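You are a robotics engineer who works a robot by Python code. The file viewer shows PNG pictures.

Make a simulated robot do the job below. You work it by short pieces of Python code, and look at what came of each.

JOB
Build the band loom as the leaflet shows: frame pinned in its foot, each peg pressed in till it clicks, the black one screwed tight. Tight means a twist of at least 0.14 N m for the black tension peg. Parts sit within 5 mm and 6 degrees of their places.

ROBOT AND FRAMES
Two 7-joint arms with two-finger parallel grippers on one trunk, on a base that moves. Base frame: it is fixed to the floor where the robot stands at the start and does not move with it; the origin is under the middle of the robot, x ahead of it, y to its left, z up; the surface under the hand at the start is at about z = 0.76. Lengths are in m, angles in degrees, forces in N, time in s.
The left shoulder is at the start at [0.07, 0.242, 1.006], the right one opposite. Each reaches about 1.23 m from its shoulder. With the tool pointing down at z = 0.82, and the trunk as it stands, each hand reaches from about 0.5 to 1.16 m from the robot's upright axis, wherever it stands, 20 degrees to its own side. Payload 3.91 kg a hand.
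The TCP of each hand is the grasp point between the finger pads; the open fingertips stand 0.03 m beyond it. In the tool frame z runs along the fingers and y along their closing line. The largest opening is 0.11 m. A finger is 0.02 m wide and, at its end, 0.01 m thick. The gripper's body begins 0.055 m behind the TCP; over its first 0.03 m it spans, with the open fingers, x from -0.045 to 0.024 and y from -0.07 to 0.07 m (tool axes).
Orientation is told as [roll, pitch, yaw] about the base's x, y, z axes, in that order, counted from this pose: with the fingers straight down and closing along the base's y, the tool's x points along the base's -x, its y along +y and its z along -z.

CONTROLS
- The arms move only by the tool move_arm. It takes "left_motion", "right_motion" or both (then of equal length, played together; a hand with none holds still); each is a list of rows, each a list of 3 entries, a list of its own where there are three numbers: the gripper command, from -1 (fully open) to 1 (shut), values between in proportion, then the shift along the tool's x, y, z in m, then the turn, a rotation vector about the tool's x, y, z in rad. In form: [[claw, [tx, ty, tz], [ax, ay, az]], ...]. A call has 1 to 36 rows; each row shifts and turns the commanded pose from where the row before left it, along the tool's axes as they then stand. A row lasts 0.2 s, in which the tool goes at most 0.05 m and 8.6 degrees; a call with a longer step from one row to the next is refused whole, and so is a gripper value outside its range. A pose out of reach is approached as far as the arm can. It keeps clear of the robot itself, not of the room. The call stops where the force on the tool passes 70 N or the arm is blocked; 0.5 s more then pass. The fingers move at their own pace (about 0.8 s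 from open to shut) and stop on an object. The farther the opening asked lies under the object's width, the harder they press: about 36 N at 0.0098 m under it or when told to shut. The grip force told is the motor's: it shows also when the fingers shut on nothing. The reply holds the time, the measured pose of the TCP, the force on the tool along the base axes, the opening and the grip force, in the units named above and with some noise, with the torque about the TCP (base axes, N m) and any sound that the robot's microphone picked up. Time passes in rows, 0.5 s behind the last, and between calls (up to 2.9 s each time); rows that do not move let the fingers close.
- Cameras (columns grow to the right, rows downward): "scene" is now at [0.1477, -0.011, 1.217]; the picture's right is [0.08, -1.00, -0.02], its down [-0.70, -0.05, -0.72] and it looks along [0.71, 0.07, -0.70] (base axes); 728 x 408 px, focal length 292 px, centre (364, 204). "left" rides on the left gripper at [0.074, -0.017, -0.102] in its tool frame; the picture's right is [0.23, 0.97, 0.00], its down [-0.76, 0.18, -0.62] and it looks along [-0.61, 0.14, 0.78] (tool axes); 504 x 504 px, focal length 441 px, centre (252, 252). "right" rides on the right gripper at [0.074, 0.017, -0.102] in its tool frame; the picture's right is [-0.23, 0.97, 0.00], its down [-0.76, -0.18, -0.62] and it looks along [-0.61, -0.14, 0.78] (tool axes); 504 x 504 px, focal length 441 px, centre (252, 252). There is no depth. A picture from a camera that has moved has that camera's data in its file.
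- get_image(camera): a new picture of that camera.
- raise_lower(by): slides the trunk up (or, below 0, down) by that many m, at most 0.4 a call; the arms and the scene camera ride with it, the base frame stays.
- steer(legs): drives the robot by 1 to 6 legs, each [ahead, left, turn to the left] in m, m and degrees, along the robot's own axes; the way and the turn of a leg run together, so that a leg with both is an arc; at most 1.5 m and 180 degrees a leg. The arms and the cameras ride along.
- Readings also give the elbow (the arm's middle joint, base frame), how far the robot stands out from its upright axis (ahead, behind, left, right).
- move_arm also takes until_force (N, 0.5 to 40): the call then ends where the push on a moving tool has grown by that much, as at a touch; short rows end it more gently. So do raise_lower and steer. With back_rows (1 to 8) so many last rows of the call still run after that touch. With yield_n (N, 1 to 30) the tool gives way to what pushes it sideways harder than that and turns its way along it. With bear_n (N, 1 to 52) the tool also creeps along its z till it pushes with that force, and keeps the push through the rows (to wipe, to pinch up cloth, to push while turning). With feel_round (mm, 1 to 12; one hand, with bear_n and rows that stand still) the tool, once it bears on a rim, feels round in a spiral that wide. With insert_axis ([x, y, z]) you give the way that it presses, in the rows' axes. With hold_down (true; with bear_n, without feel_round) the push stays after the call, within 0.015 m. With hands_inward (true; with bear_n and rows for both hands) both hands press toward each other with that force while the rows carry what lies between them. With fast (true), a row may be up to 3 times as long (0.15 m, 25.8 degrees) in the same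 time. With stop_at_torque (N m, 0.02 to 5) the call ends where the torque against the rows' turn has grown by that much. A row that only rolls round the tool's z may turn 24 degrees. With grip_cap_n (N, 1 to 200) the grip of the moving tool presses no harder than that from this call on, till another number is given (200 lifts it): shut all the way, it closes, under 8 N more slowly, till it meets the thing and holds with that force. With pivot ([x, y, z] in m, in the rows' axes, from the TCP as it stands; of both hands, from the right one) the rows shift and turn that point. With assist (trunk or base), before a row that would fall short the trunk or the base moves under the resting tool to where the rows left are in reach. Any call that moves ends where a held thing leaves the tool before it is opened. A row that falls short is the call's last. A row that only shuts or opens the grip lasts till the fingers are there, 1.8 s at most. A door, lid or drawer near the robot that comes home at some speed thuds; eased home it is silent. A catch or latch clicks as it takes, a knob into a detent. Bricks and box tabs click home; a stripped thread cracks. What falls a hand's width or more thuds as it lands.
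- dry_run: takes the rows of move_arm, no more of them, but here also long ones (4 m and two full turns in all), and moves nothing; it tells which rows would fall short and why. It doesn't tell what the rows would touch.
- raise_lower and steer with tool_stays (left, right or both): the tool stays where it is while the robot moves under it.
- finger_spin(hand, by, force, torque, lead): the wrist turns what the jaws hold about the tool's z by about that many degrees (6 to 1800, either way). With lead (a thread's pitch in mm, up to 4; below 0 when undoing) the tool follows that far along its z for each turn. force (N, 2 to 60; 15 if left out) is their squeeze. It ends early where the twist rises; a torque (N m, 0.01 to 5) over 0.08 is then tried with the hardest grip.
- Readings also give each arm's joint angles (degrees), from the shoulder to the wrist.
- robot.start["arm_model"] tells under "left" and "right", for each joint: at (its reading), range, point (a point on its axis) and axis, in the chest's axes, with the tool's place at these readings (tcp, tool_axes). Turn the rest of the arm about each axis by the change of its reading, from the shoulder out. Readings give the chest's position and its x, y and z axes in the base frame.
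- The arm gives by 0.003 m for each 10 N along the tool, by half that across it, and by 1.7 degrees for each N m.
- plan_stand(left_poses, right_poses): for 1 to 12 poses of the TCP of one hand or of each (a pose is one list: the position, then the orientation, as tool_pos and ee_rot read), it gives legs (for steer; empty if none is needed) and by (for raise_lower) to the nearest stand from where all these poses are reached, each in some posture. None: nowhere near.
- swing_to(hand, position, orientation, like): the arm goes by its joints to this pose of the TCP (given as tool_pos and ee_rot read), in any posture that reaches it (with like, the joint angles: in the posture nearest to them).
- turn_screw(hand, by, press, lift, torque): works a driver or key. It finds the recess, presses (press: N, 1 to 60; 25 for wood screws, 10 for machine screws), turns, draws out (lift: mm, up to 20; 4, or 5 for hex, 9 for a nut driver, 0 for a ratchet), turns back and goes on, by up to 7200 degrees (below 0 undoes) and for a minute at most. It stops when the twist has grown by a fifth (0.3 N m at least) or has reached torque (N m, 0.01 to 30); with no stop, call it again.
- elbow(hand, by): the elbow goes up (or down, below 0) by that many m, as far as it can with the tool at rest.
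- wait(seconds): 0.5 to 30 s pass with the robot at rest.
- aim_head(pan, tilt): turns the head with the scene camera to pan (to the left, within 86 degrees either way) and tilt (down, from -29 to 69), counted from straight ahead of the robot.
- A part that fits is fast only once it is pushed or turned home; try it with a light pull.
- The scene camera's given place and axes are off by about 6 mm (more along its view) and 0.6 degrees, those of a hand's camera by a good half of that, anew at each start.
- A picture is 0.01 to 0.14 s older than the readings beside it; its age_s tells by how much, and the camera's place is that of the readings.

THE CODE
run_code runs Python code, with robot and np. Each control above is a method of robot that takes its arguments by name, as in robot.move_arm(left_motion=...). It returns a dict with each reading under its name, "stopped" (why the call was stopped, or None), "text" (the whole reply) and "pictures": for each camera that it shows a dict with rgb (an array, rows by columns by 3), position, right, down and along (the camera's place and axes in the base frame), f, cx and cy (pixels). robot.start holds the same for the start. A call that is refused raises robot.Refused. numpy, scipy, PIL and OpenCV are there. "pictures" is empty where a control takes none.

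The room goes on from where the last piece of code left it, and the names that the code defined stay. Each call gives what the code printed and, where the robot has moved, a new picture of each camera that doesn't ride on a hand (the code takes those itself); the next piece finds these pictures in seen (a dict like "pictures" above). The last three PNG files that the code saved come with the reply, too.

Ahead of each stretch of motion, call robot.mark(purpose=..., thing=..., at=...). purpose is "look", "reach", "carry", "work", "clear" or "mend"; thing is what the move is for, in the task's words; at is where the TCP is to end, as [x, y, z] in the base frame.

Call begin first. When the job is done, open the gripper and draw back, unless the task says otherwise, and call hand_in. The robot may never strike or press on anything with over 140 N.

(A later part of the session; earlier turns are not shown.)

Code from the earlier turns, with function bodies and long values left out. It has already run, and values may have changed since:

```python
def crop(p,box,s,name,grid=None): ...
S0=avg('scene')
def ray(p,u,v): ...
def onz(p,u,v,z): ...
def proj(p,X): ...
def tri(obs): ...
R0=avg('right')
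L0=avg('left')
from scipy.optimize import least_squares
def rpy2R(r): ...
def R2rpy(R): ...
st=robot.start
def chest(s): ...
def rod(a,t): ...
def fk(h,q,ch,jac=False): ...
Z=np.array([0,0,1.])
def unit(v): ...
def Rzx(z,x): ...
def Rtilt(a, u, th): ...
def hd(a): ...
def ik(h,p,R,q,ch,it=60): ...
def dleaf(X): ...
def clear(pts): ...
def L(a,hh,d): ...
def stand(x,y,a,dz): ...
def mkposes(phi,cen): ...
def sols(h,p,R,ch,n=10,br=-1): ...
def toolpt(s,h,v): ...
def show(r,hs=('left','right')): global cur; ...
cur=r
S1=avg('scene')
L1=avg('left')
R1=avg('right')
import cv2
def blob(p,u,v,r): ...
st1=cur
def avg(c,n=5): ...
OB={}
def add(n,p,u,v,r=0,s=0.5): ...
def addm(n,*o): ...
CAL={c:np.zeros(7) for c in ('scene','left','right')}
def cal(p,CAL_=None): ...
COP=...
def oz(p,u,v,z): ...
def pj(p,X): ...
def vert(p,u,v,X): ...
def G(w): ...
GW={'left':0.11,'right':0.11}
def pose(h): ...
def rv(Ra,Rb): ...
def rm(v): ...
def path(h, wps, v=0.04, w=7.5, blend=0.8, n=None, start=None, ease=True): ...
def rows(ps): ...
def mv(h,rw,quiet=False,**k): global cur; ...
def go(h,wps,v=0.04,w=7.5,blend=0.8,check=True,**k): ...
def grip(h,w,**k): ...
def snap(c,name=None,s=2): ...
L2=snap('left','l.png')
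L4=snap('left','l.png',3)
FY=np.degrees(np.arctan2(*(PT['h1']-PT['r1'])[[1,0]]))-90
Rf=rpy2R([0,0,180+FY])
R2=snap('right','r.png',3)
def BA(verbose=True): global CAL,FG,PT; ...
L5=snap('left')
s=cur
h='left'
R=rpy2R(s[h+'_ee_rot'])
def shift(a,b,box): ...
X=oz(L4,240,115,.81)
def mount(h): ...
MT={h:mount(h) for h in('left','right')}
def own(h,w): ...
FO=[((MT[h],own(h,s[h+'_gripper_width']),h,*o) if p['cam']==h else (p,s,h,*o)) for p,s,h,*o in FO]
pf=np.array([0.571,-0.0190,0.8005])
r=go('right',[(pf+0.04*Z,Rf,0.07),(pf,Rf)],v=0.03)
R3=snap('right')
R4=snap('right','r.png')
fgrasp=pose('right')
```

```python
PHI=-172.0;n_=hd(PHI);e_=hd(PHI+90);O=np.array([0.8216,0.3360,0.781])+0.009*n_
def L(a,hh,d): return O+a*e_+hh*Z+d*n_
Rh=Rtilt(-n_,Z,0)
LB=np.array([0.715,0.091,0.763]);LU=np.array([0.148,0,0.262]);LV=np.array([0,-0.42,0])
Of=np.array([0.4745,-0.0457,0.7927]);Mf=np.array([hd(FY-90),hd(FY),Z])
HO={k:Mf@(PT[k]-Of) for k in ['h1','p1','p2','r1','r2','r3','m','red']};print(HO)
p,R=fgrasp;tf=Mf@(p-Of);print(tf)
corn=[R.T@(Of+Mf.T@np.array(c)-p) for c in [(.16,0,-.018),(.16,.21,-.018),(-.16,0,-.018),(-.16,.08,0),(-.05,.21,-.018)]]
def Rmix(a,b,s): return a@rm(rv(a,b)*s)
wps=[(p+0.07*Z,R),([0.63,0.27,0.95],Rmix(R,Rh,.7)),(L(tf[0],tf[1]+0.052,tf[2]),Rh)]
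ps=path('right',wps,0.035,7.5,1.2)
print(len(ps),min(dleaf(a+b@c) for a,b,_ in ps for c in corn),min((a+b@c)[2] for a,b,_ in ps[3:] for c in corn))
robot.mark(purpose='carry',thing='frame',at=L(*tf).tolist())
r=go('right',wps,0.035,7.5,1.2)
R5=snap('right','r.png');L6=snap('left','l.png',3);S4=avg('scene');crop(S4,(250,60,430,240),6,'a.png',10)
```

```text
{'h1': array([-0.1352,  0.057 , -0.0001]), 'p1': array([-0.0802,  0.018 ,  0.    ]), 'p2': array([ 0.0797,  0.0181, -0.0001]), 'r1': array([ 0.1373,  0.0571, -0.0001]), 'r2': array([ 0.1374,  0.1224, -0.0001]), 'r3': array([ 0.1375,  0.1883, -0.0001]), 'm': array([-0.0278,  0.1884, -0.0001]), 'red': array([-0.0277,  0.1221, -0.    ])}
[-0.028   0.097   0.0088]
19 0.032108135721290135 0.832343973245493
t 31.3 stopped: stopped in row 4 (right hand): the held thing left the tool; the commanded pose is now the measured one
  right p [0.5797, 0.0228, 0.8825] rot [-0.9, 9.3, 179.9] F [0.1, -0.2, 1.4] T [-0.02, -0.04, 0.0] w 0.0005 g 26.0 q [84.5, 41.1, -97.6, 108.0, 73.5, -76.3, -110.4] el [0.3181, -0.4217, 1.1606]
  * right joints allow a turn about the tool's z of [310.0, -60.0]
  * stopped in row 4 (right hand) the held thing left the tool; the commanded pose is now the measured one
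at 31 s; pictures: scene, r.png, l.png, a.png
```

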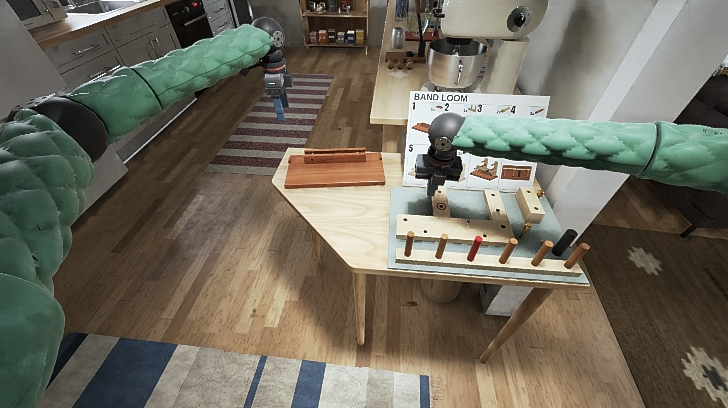

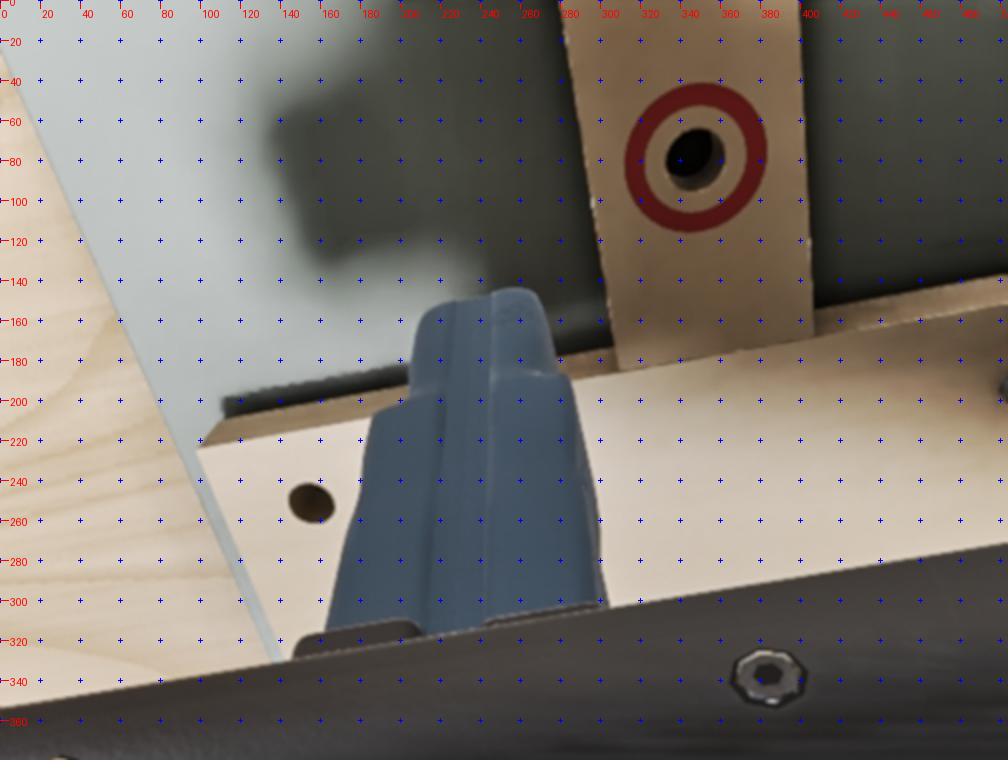

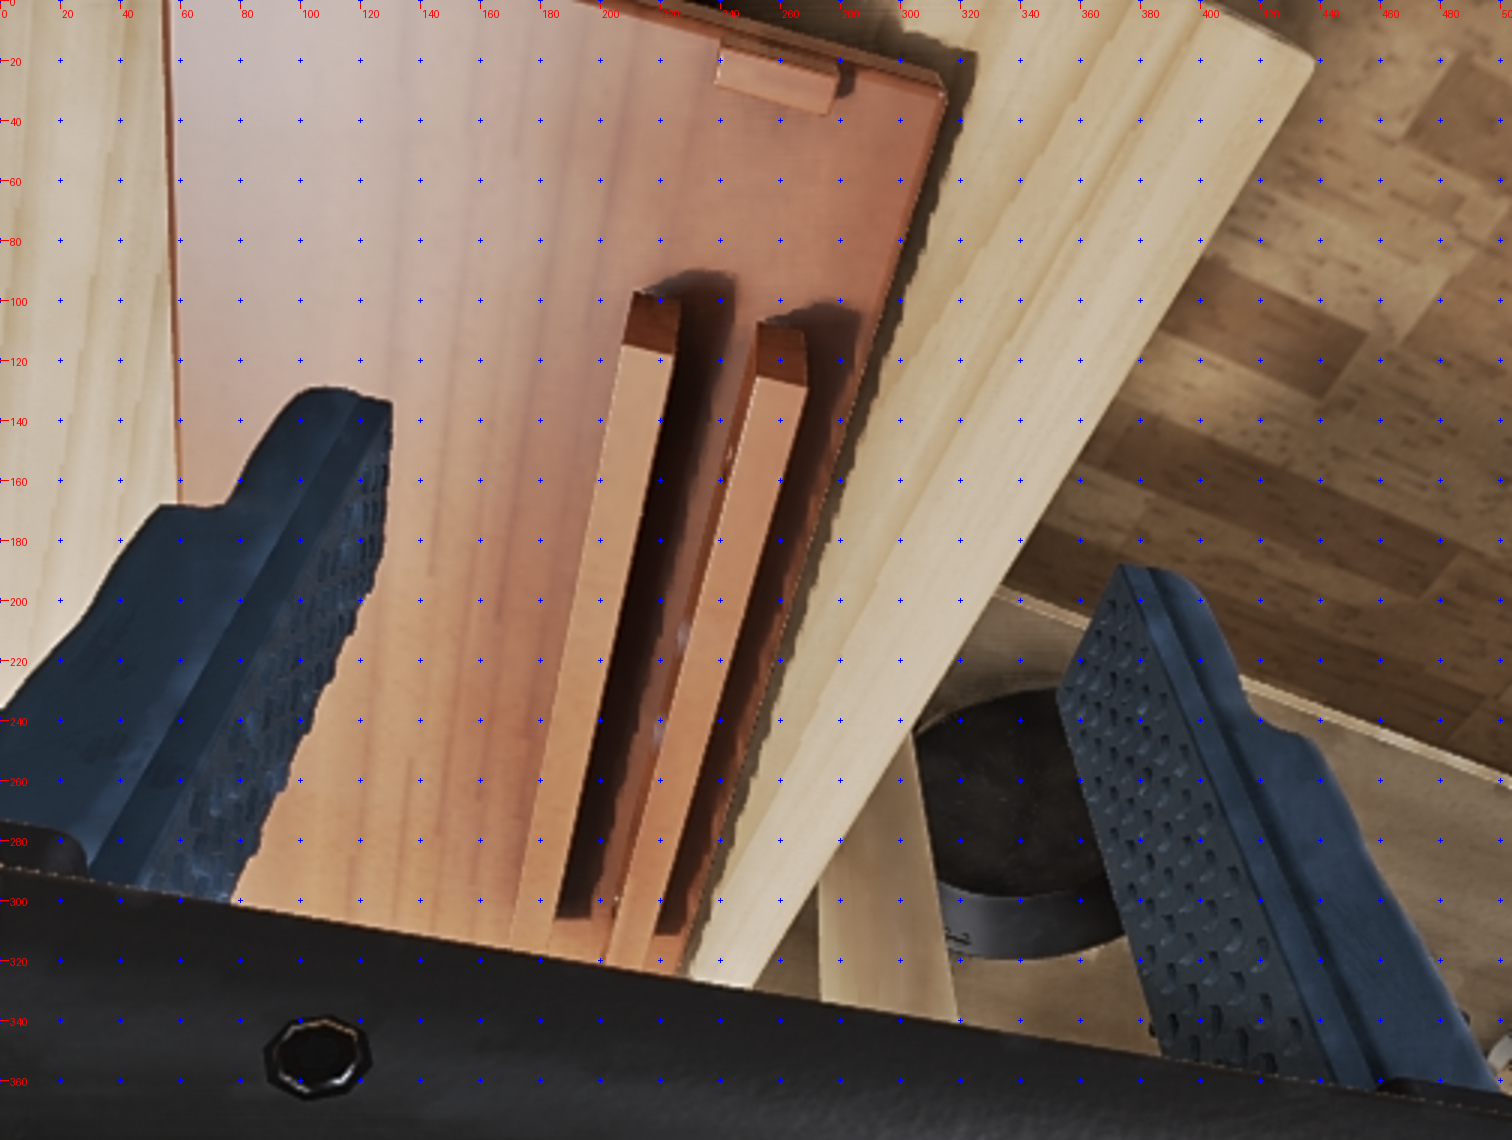

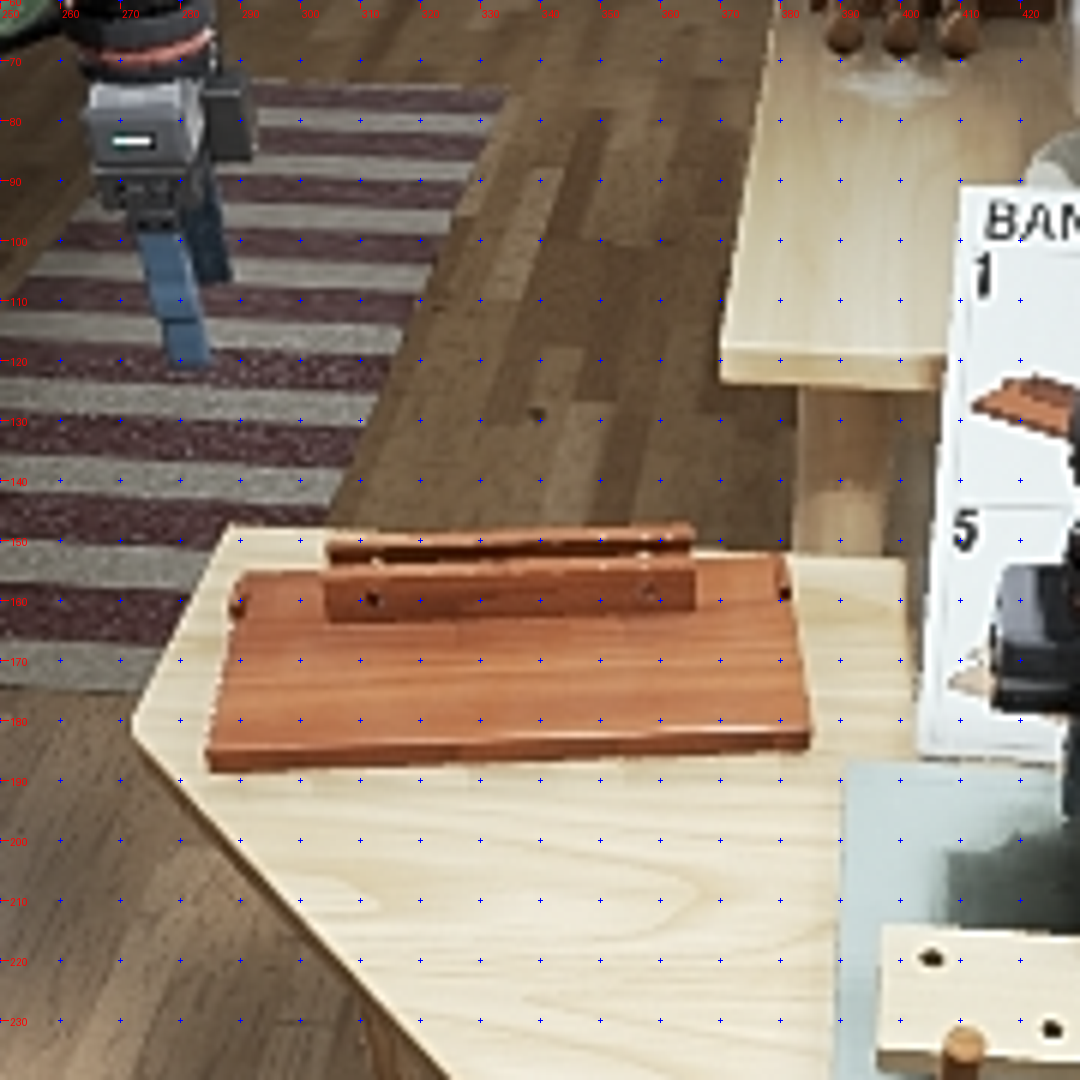

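```python
print(r['text'])
for n,u,v in [('red',347.5,79.3),('h1',*blob(R5,156,251,16)),('mBR',407,168.5),('frTL',97.7,224)]: print(n,oz(R5,u,v,0.7927),PT[n])
for n in ['h1','p1','p2','r1','r2','r3','b1']:
    u,v=blob(S4,*pj(S4,PT[n]),4);print(n,oz(S4,u,v,PT[n][2])-PT[n])
print('R4 red',oz(R4,220,133.5,.7927))
crop(S4,(380,170,600,290),6.5,'a.png',10);crop(R3,(0,0,504,380),2.5,'b.png',20)
```

```text
time: 31.3
left_tool_pos: [0.8001, 0.4851, 0.9993]
left_ee_rot: [0.1, -0.2, -81.9]
left_force: [1.0, 0.5, -0.4]
left_wrist_torque: [-0.01, -0.04, -0.03]
left_gripper_width: 0.0806
left_finger_force: 0.1
left_joint angles: [83.2, 38.3, -78.7, 68.4, 82.3, -93.9, -52.5]
left_elbow: [0.3387, 0.6992, 1.1599]
right_tool_pos: [0.5797, 0.0228, 0.8825]
right_ee_rot: [-0.9, 9.3, 179.9]
right_force: [0.1, -0.2, 1.4]
right_wrist_torque: [-0.02, -0.04, 0.0]
right_gripper_width: 0.0005
right_finger_force: 26.0
right_joint angles: [84.5, 41.1, -97.6, 108.0, 73.5, -76.3, -110.4]
right_elbow: [0.3181, -0.4217, 1.1606]
right joints allow a turn about the tool's z of: [310.0, -60.0]
trunk travel left (down, up): [-0.651, 0.289]
robot x, y, heading: [-0.182, 0.1508, -0.2]
stands out: [1.038, 0.27, 0.638, 0.653]
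chest position: [-0.1677, 0.15, 1.2093]
chest axes: [[0.9999, -0.0013, -0.0101], [0.0013, 1.0, -0.0003], [0.0101, 0.0002, 0.9999]]
head pan, tilt: [4.8, 43.7]
stopped in row 4 (right hand): the held thing left the tool; the commanded pose is now the measured one
red [ 0.5966 -0.0185  0.7927] [ 0.5969 -0.0195  0.7927]
h1 [0.5333 0.0898 0.7927] [0.5331 0.0888 0.7926]
mBR [ 0.5521 -0.0401  0.7927] [ 0.5526 -0.0415  0.7925]
frTL [0.555  0.1139 0.7927] [0.5545 0.1126 0.7924]
h1 [0.001  0.0002 0.    ]
p1 [0.0004 0.0004 0.    ]
p2 [ 0.0004 -0.0003  0.    ]
r1 [-0.0004 -0.0004  0.    ]
r2 [-0.0083  0.0034  0.    ]
r3 [-0.0006 -0.0008  0.    ]
b1 [-0.0004 -0.0001  0.    ]
R4 red [ 0.596  -0.0178  0.7927]
at 31 s; pictures: a.png, b.png
```

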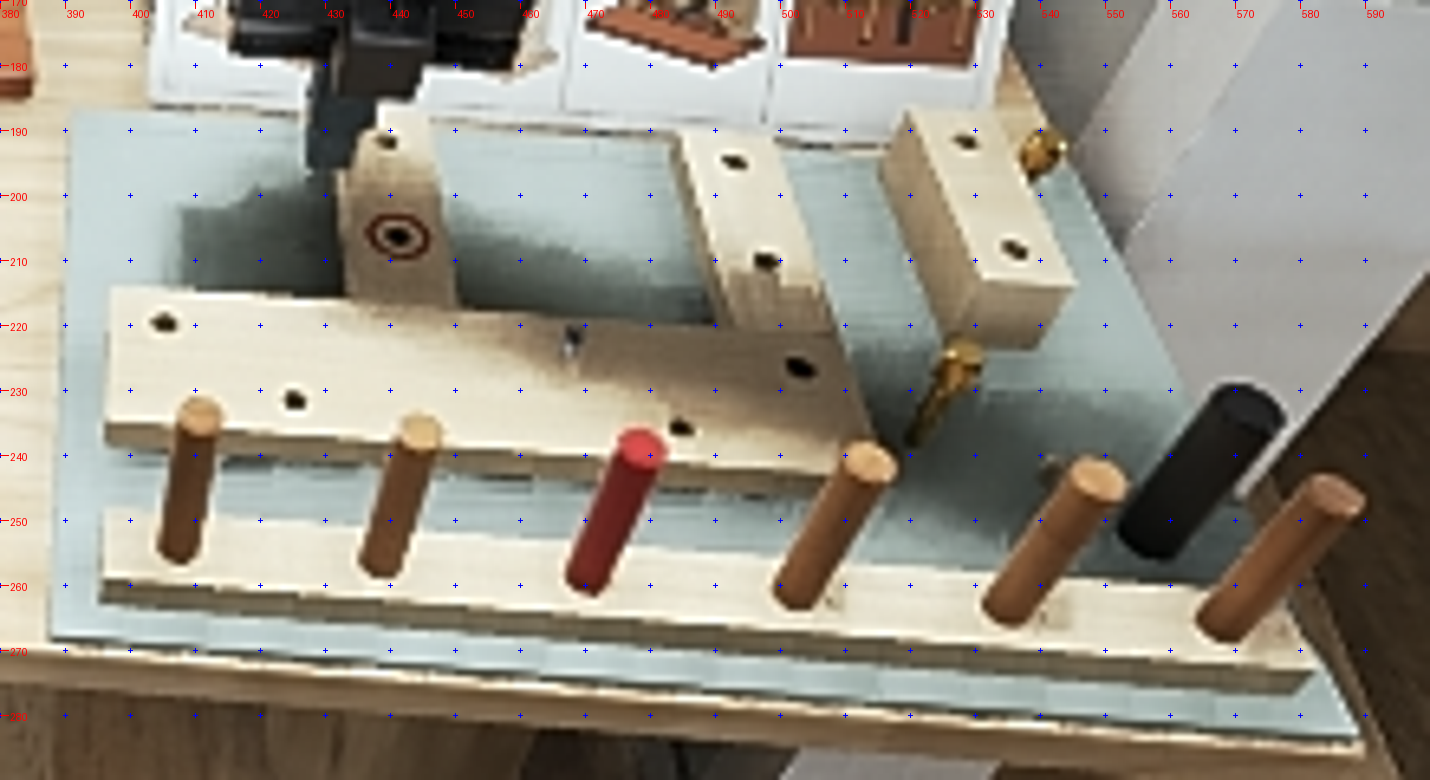

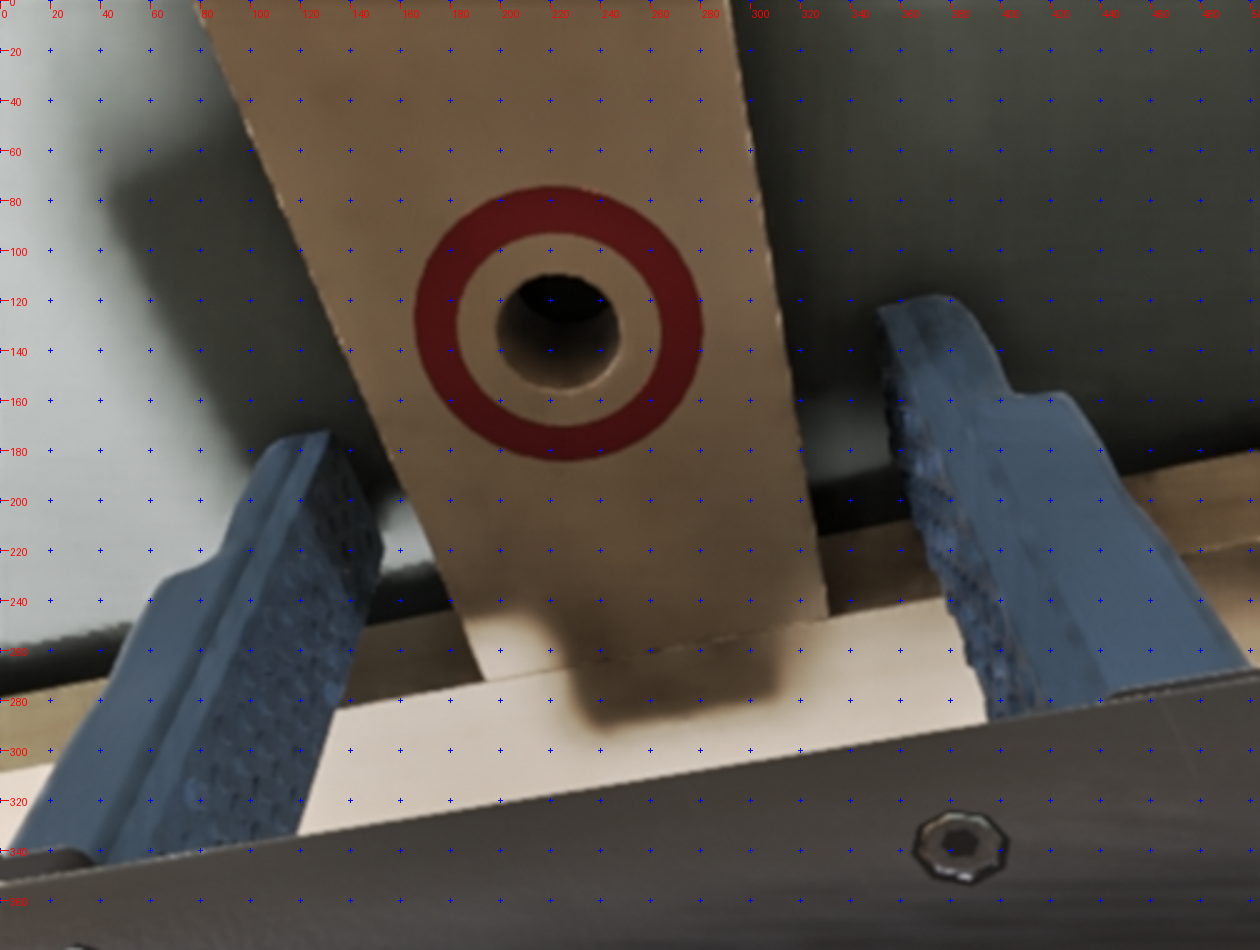

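```python
pf=np.array([0.5655,-0.0185,0.7985])
robot.mark(purpose='mend',thing='frame',at=pf.tolist())
r=go('right',[(pf+0.06*Z,Rf,0.07),(pf+0.03*Z,Rf),(pf,Rf)],v=0.015,w=4)
R3=snap('right')
if not r['stopped'] and np.linalg.norm(r['right_force'])<4:
    mv('right',[[1,[0,0,0],[0,0,0]]]*2)
    R4=snap('right','a.png');fgrasp=pose('right')
    r=mv('right',[[1,[0,0,-0.004],[0,0,0]]]*2,until_force=15)
    R5=snap('right','r.png');print(shift(R4,R5,(150,80,290,220)))
```

```text
t 33.5 stopped: None
  right p [0.5658, -0.0173, 0.7992] rot [-0.1, -0.2, 179.2] F [0.4, -0.3, 0.3] T [-0.05, 0.03, -0.01] w 0.069 g 0.0 q [79.8, 42.4, -99.9, 103.4, 78.2, -75.3, -116.1] el [0.3062, -0.4287, 1.124]
  * right joints allow a turn about the tool's z of [290.0, -50.0]
t 34.5 stopped: None
  right p [0.5656, -0.0173, 0.7994] rot [-0.1, -0.2, 179.3] F [-0.9, 1.4, -0.2] T [0.25, 0.03, -0.02] w 0.0448 g 36.0 q [79.8, 42.4, -99.9, 103.4, 78.2, -75.3, -116.1] el [0.3062, -0.4287, 1.124]
  * left_mean force [-0.07, -0.2, 0.12]
  * right_mean force [0.07, 0.02, 0.18]
  * right joints allow a turn about the tool's z of [290.0, -50.0]
t 35.4 stopped: None
  right p [0.5659, -0.0185, 0.8058] rot [-0.3, -0.1, 179.3] F [-0.3, -0.5, -3.7] T [0.18, -0.09, 0.01] w 0.0448 g 36.5 q [80.1, 42.7, -99.5, 103.9, 78.4, -75.6, -116.0] el [0.3038, -0.4327, 1.1254]
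  * right joints allow a turn about the tool's z of [290.0, -50.0]
[ 0.0246 -0.1362]
at 35 s; pictures: scene, a.png, r.png
```

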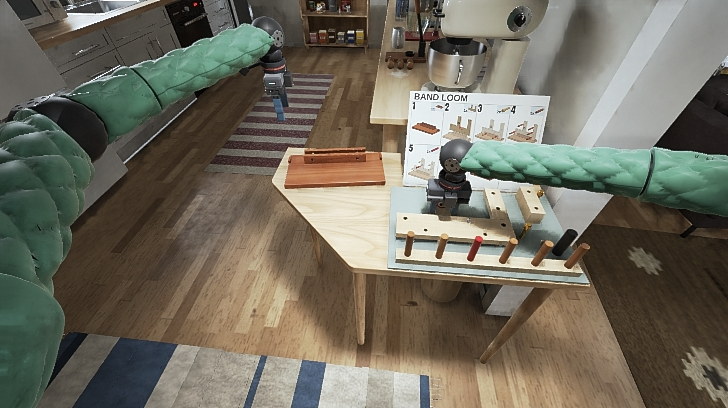

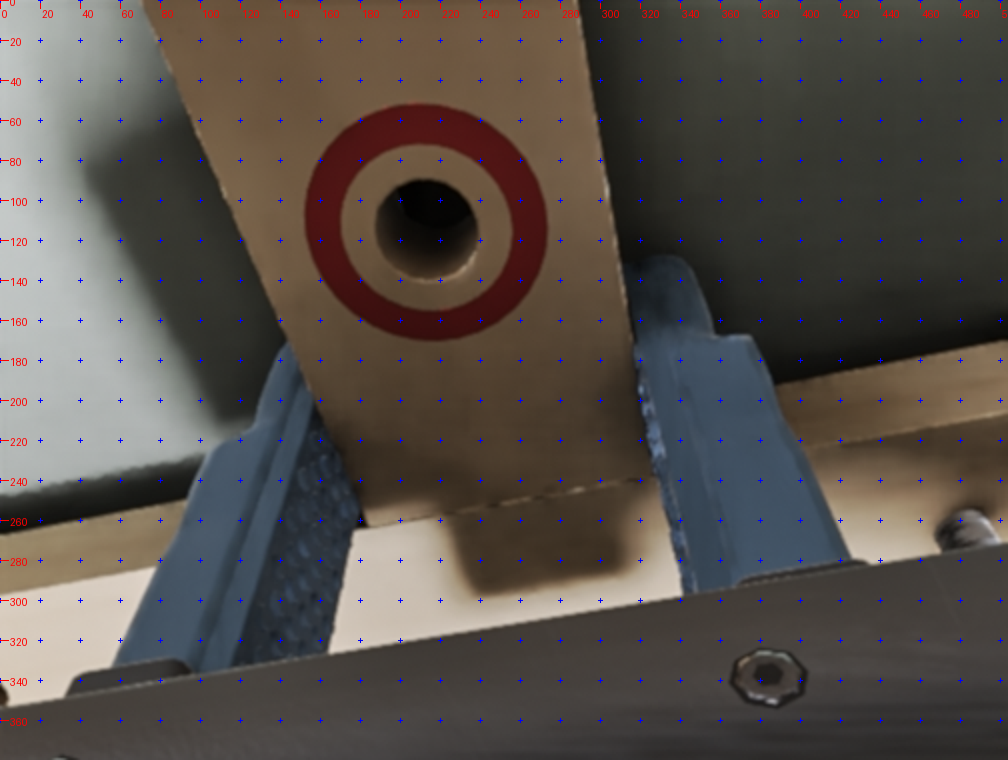

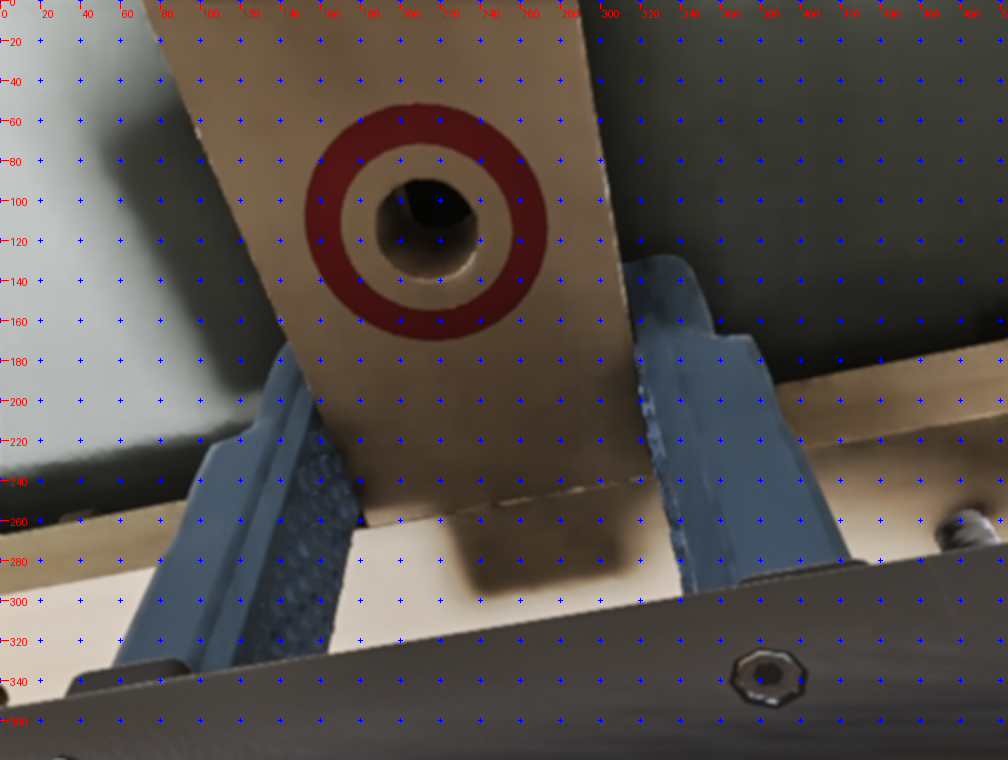

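```python
mt=cal(MT['right'])
def intool(u,v,z): return onz(mt,u,v,z)
x=intool(213.5,114.3,0.0067);print('red in tool',x)
tf=np.array([-0.0277,0.1222-x[0],0.0067]);print(tf)
robot.mark(purpose='carry',thing='frame',at=L(*tf).tolist())
p,R=pose('right')
r=go('right',[(p+0.055*Z,R)],0.012)
R6=snap('right');sh=shift(R4,R6,(150,80,290,220)) if not r['stopped'] else [9,9];print(sh)
if np.abs(sh).max()<2:
    wps=[([0.63,0.27,0.945],Rmix(R,Rh,.7)),(L(tf[0],tf[1]+0.050,tf[2]),Rh)]
    r=go('right',wps,0.025,5.5,2)
R6=snap('right','r.png');print(shift(R4,R6,(150,80,290,220)));L6=snap('left','l.png',3);S4=avg('scene');crop(S4,(250,60,430,240),6,'a.png',10)
```

```text
red in tool [ 0.0306 -0.0001  0.0067]
[-0.0277  0.0916  0.0067]
t 37.0 stopped: None
  right p [0.5649, -0.018, 0.8623] rot [-0.3, -0.1, 179.3] F [-0.3, 0.0, -3.7] T [0.18, -0.09, -0.01] w 0.0448 g 35.8 q [83.2, 43.7, -97.6, 106.0, 81.4, -79.0, -115.8] el [0.3018, -0.4392, 1.152]
  * right joints allow a turn about the tool's z of [290.0, -50.0]
[-0.5298 -0.0069]
t 42.4 stopped: None
  right p [0.8041, 0.3629, 0.9192] rot [60.9, 89.7, -111.2] F [0.9, -0.2, -4.1] T [0.19, 0.08, 0.0] w 0.0448 g 36.1 q [78.9, 4.5, -105.9, 73.3, -16.0, -65.3, -68.9] el [0.4203, -0.1002, 1.0924]
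  * right joints allow a turn about the tool's z of [240.0, -130.0]
[ 0.0692 -0.7506]
at 42 s; pictures: scene, r.png, l.png, a.png
```

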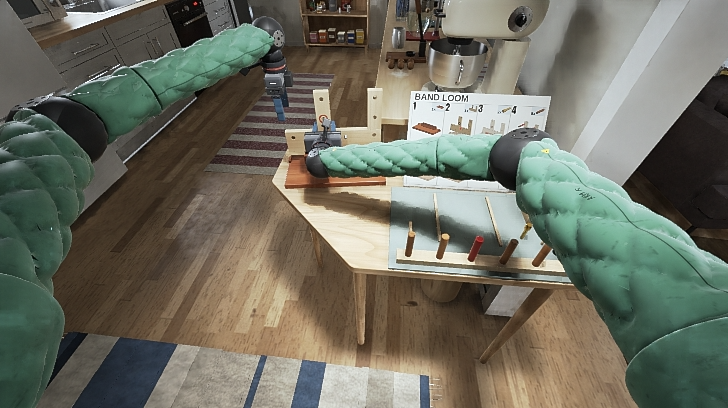

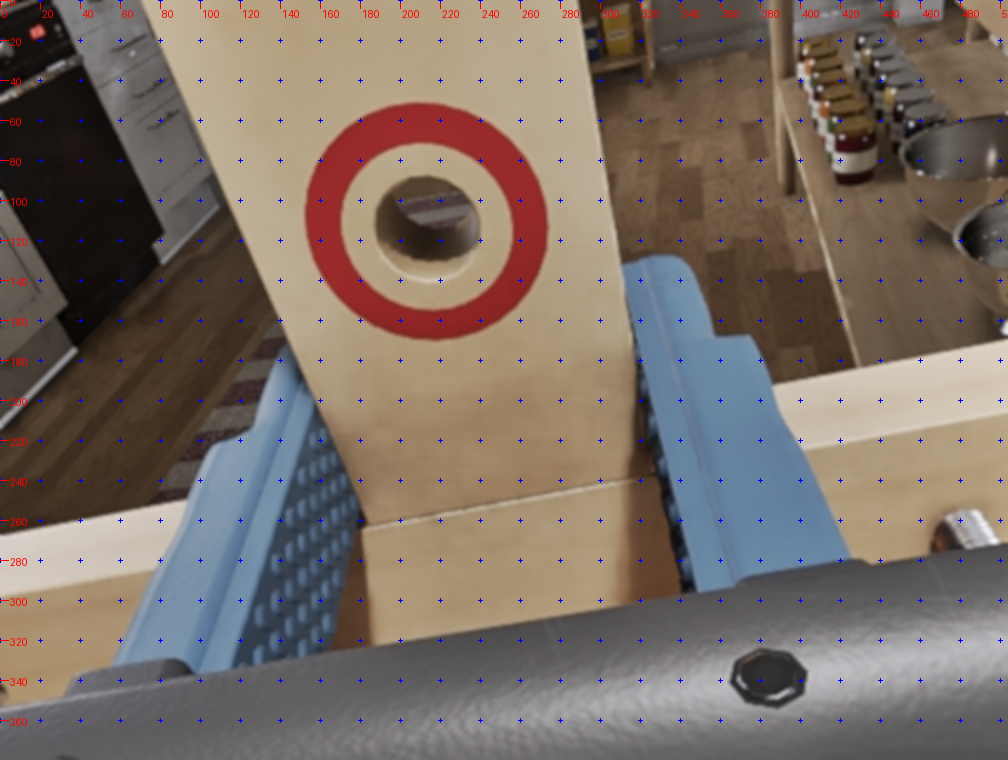

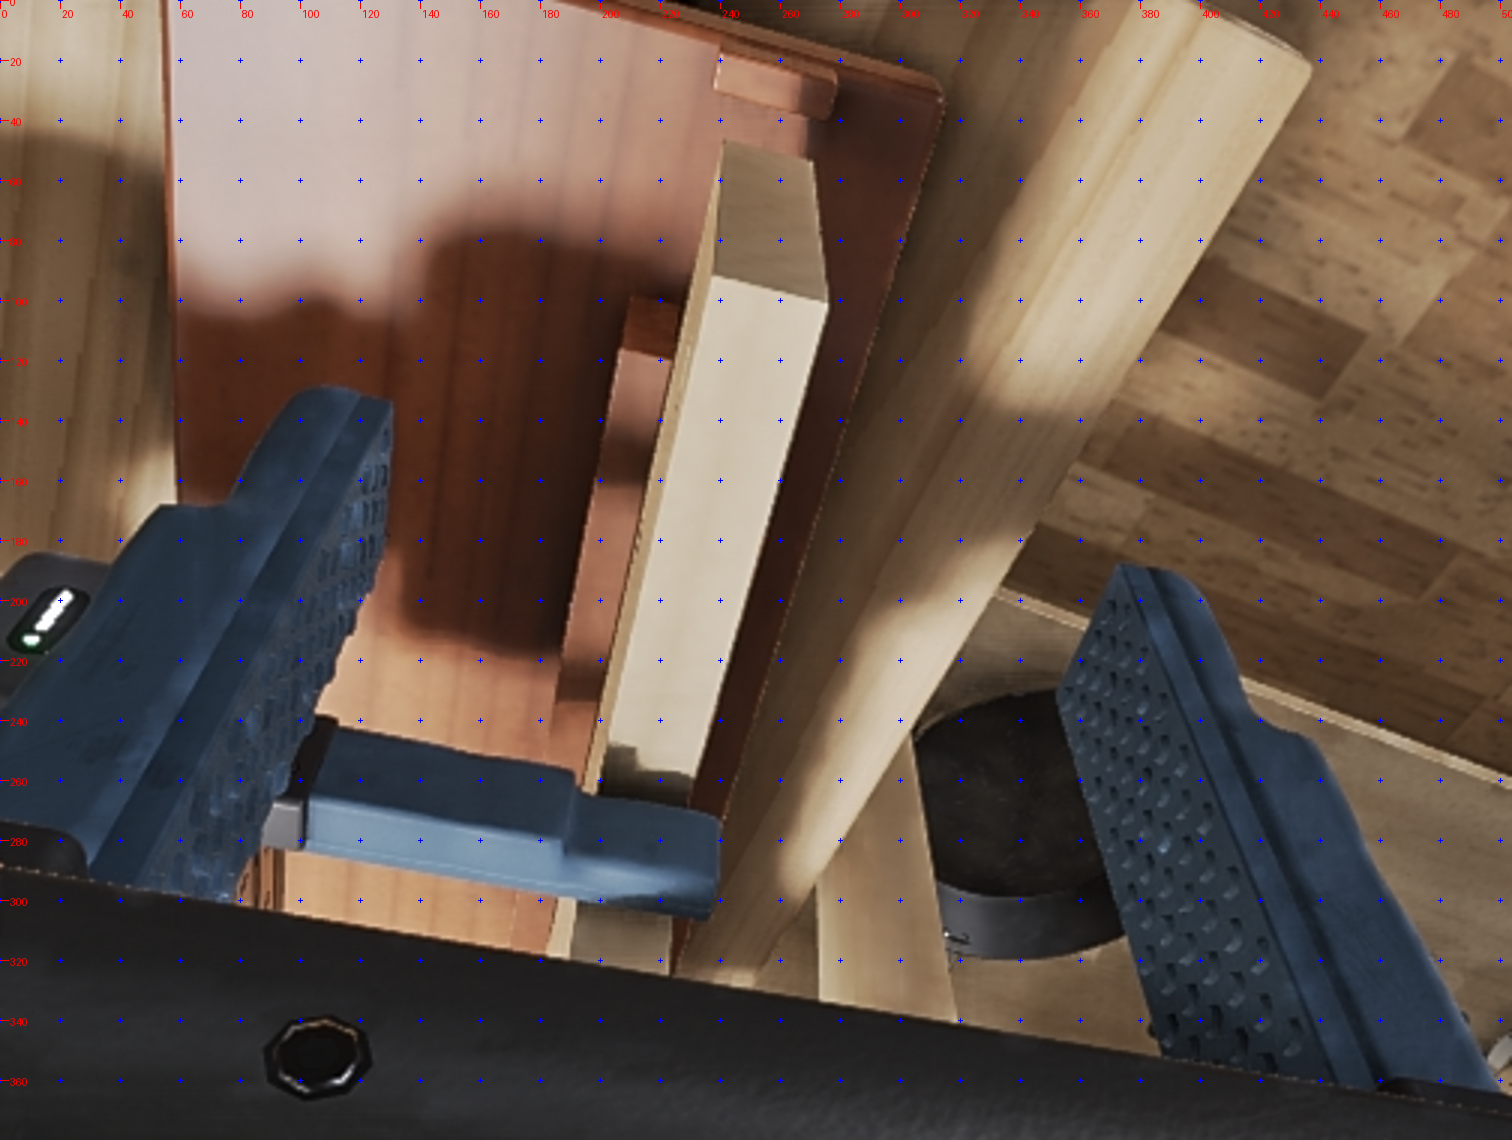

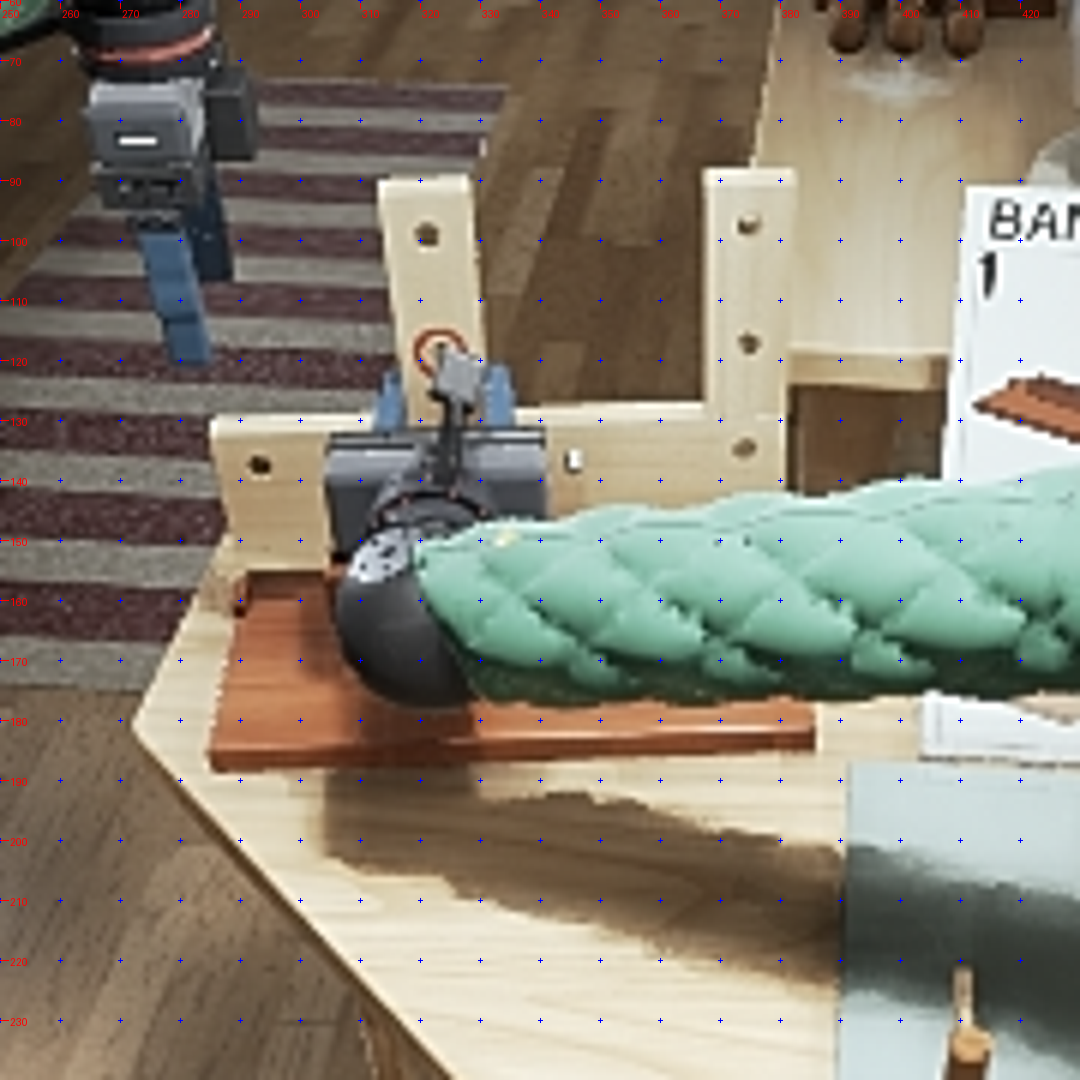

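```python
def LC(X): d=np.array(X)-O;return np.round(np.array([d@e_,d[2],d@n_])*1000,1)
def LV_(v): v=np.array(v);return np.round(np.array([v@e_,v[2],v@n_]),2)
p,R=pose('right');print(LC(p),np.degrees(rv(Rh,R)))
zb=p[2]-tf[1]
for n,u,v,z in [('bot front',241,46.5,zb),('bot back',270.7,54,zb),('top front',237.5,91.3,zb+.079),('top back',276,101.3,zb+.079),('top front far',202.7,248,zb+.079),('top back far',232,259,zb+.079),('bot front far',194,263,zb),('bot front mid',222.7,123,zb),('botfar2',182,318,zb),
 ('cheek outer',206.5,115.5,.8155),('cheek inner',223.5,119.5,.8155),('cheek outer far',185,233,.8155),('cheek outer far2',169.5,316,.8155),('stop f',238,29,.7925),('stop b',275,40,.7925)]: print(n,LC(oz(L6,u,v,z)))
for n,u,v in [('h1',293.3,137.5),('m',321,99),('r3',374.7,97.3),('r2',375,117.2),('r1',374,134.6)]:
    o,d=ray(cal(S4),u,v);X=o+d*((O-o)@n_)/(d@n_);print(n,LC(X)-HO[n]*1000)
crop(L6,(190,10,300,140),9,'a.png',10)
```

```text
[-29.1 138.2   4.6] [-0.1    -0.1461 -0.262 ]
bot front [-160.    46.6   -0.5]
bot back [-160.1   46.6  -18.1]
top front [-161.   125.6   -0.4]
top back [-160.8  125.6  -17.9]
top front far [-71.9 125.6  -0.3]
top back far [-68.  125.6 -17.8]
bot front far [ 8.  46.6  0.5]
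bot front mid [-112.6   46.6    0.9]
botfar2 [74.6 46.6  0.9]
cheek outer [-110.    34.5   12. ]
cheek inner [-110.    34.5    0.5]
cheek outer far [-10.9  34.5  12. ]
cheek outer far2 [88.1 34.5 12.3]
stop f [-161.1   11.5    2.6]
stop b [-160.4   11.5  -22. ]
h1 [-0.5355 46.0385  0.1057]
m [-1.732  45.8225  0.0661]
r3 [-2.4793 46.8054  0.1471]
r2 [ 0.2897 46.0191  0.1478]
r1 [-1.3922 47.1924  0.0903]
at 42 s; pictures: a.png
```

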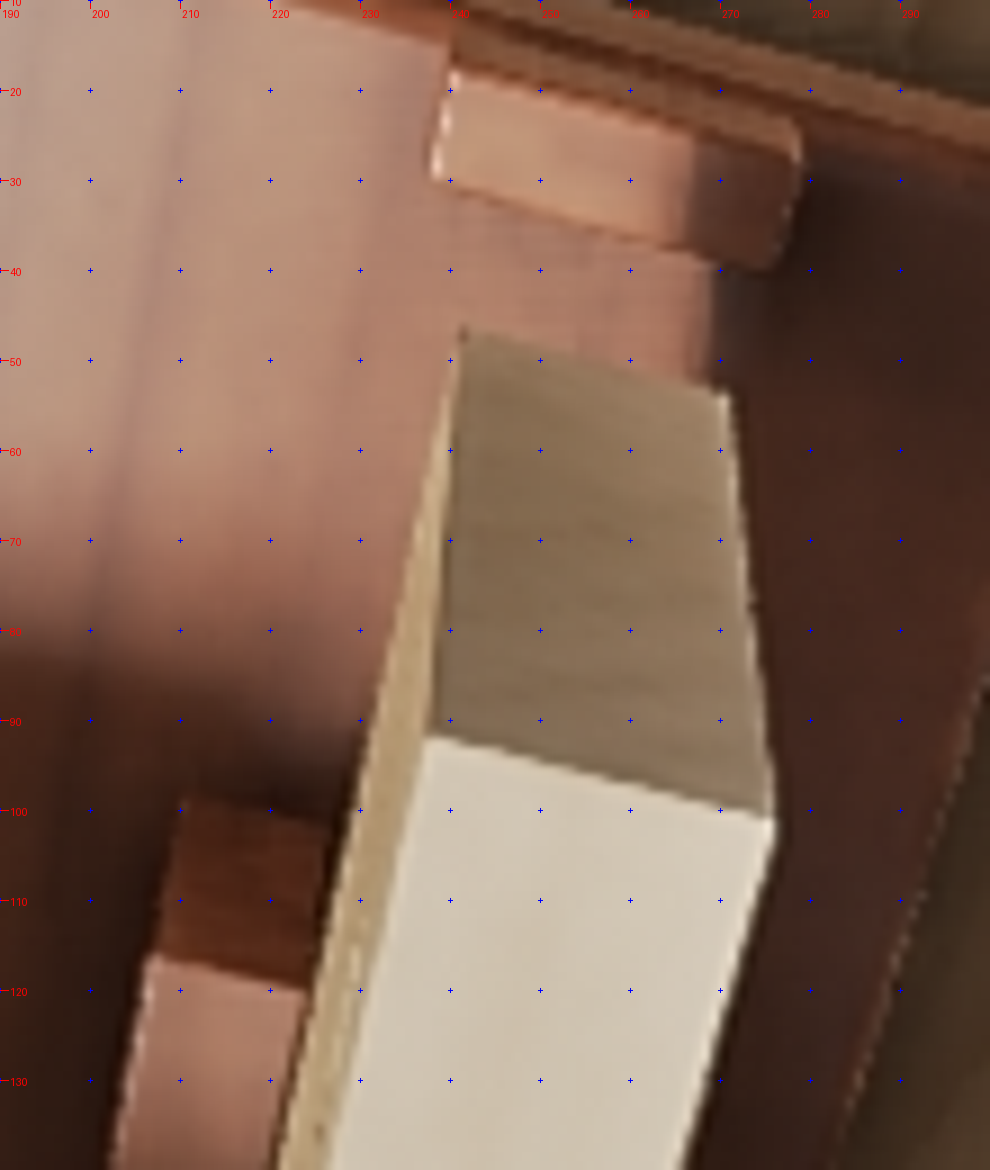

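```python
def lin(h,d,step=0.005,w=None,rot=None,**k):
    p,R=pose(h);d=np.array(d,float);N=max(1,int(np.ceil(np.linalg.norm(d)/step-1e-6)))
    return mv(h,[[G(GW[h] if w is None else w),(R.T@d/N).tolist(),[0,0,0] if rot is None else (np.array(rot)/N).tolist()]]*N,**k)
def rep(h='right'):
    p,R=pose(h);print('   loom',LC(p),'F',LV_(cur[h+'_force']),'T',LV_(cur[h+'_wrist_torque']))
r=lin('right',-0.051*Z+0.0003*e_-0.0005*n_,0.004,until_force=10);rep()
L7=snap('left','l.png',3)
```

```text
t 46.0 stopped: stopped in row 13 (right hand): the force on the tool changed by as much as was asked; the commanded pose now lies on the row's line, as far along as the tool got
  right p [0.803, 0.3619, 0.8729] rot [159.3, 89.9, -12.8] F [0.3, -0.5, -4.3] T [0.27, 0.07, -0.07] w 0.0448 g 35.7 q [75.7, 3.4, -106.6, 69.9, -19.6, -64.6, -66.3] el [0.4115, -0.0929, 1.0601]
  * right joints allow a turn about the tool's z of [250.0, -130.0]
  * stopped in row 13 (right hand) the force on the tool changed by as much as was asked; the commanded pose now lies on the row's line, as far along as the tool got
   loom [-28.2  91.9   5.8] F [ 0.54 -4.3  -0.23] T [-0.03 -0.07 -0.28]
at 46 s; pictures: scene, l.png
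```

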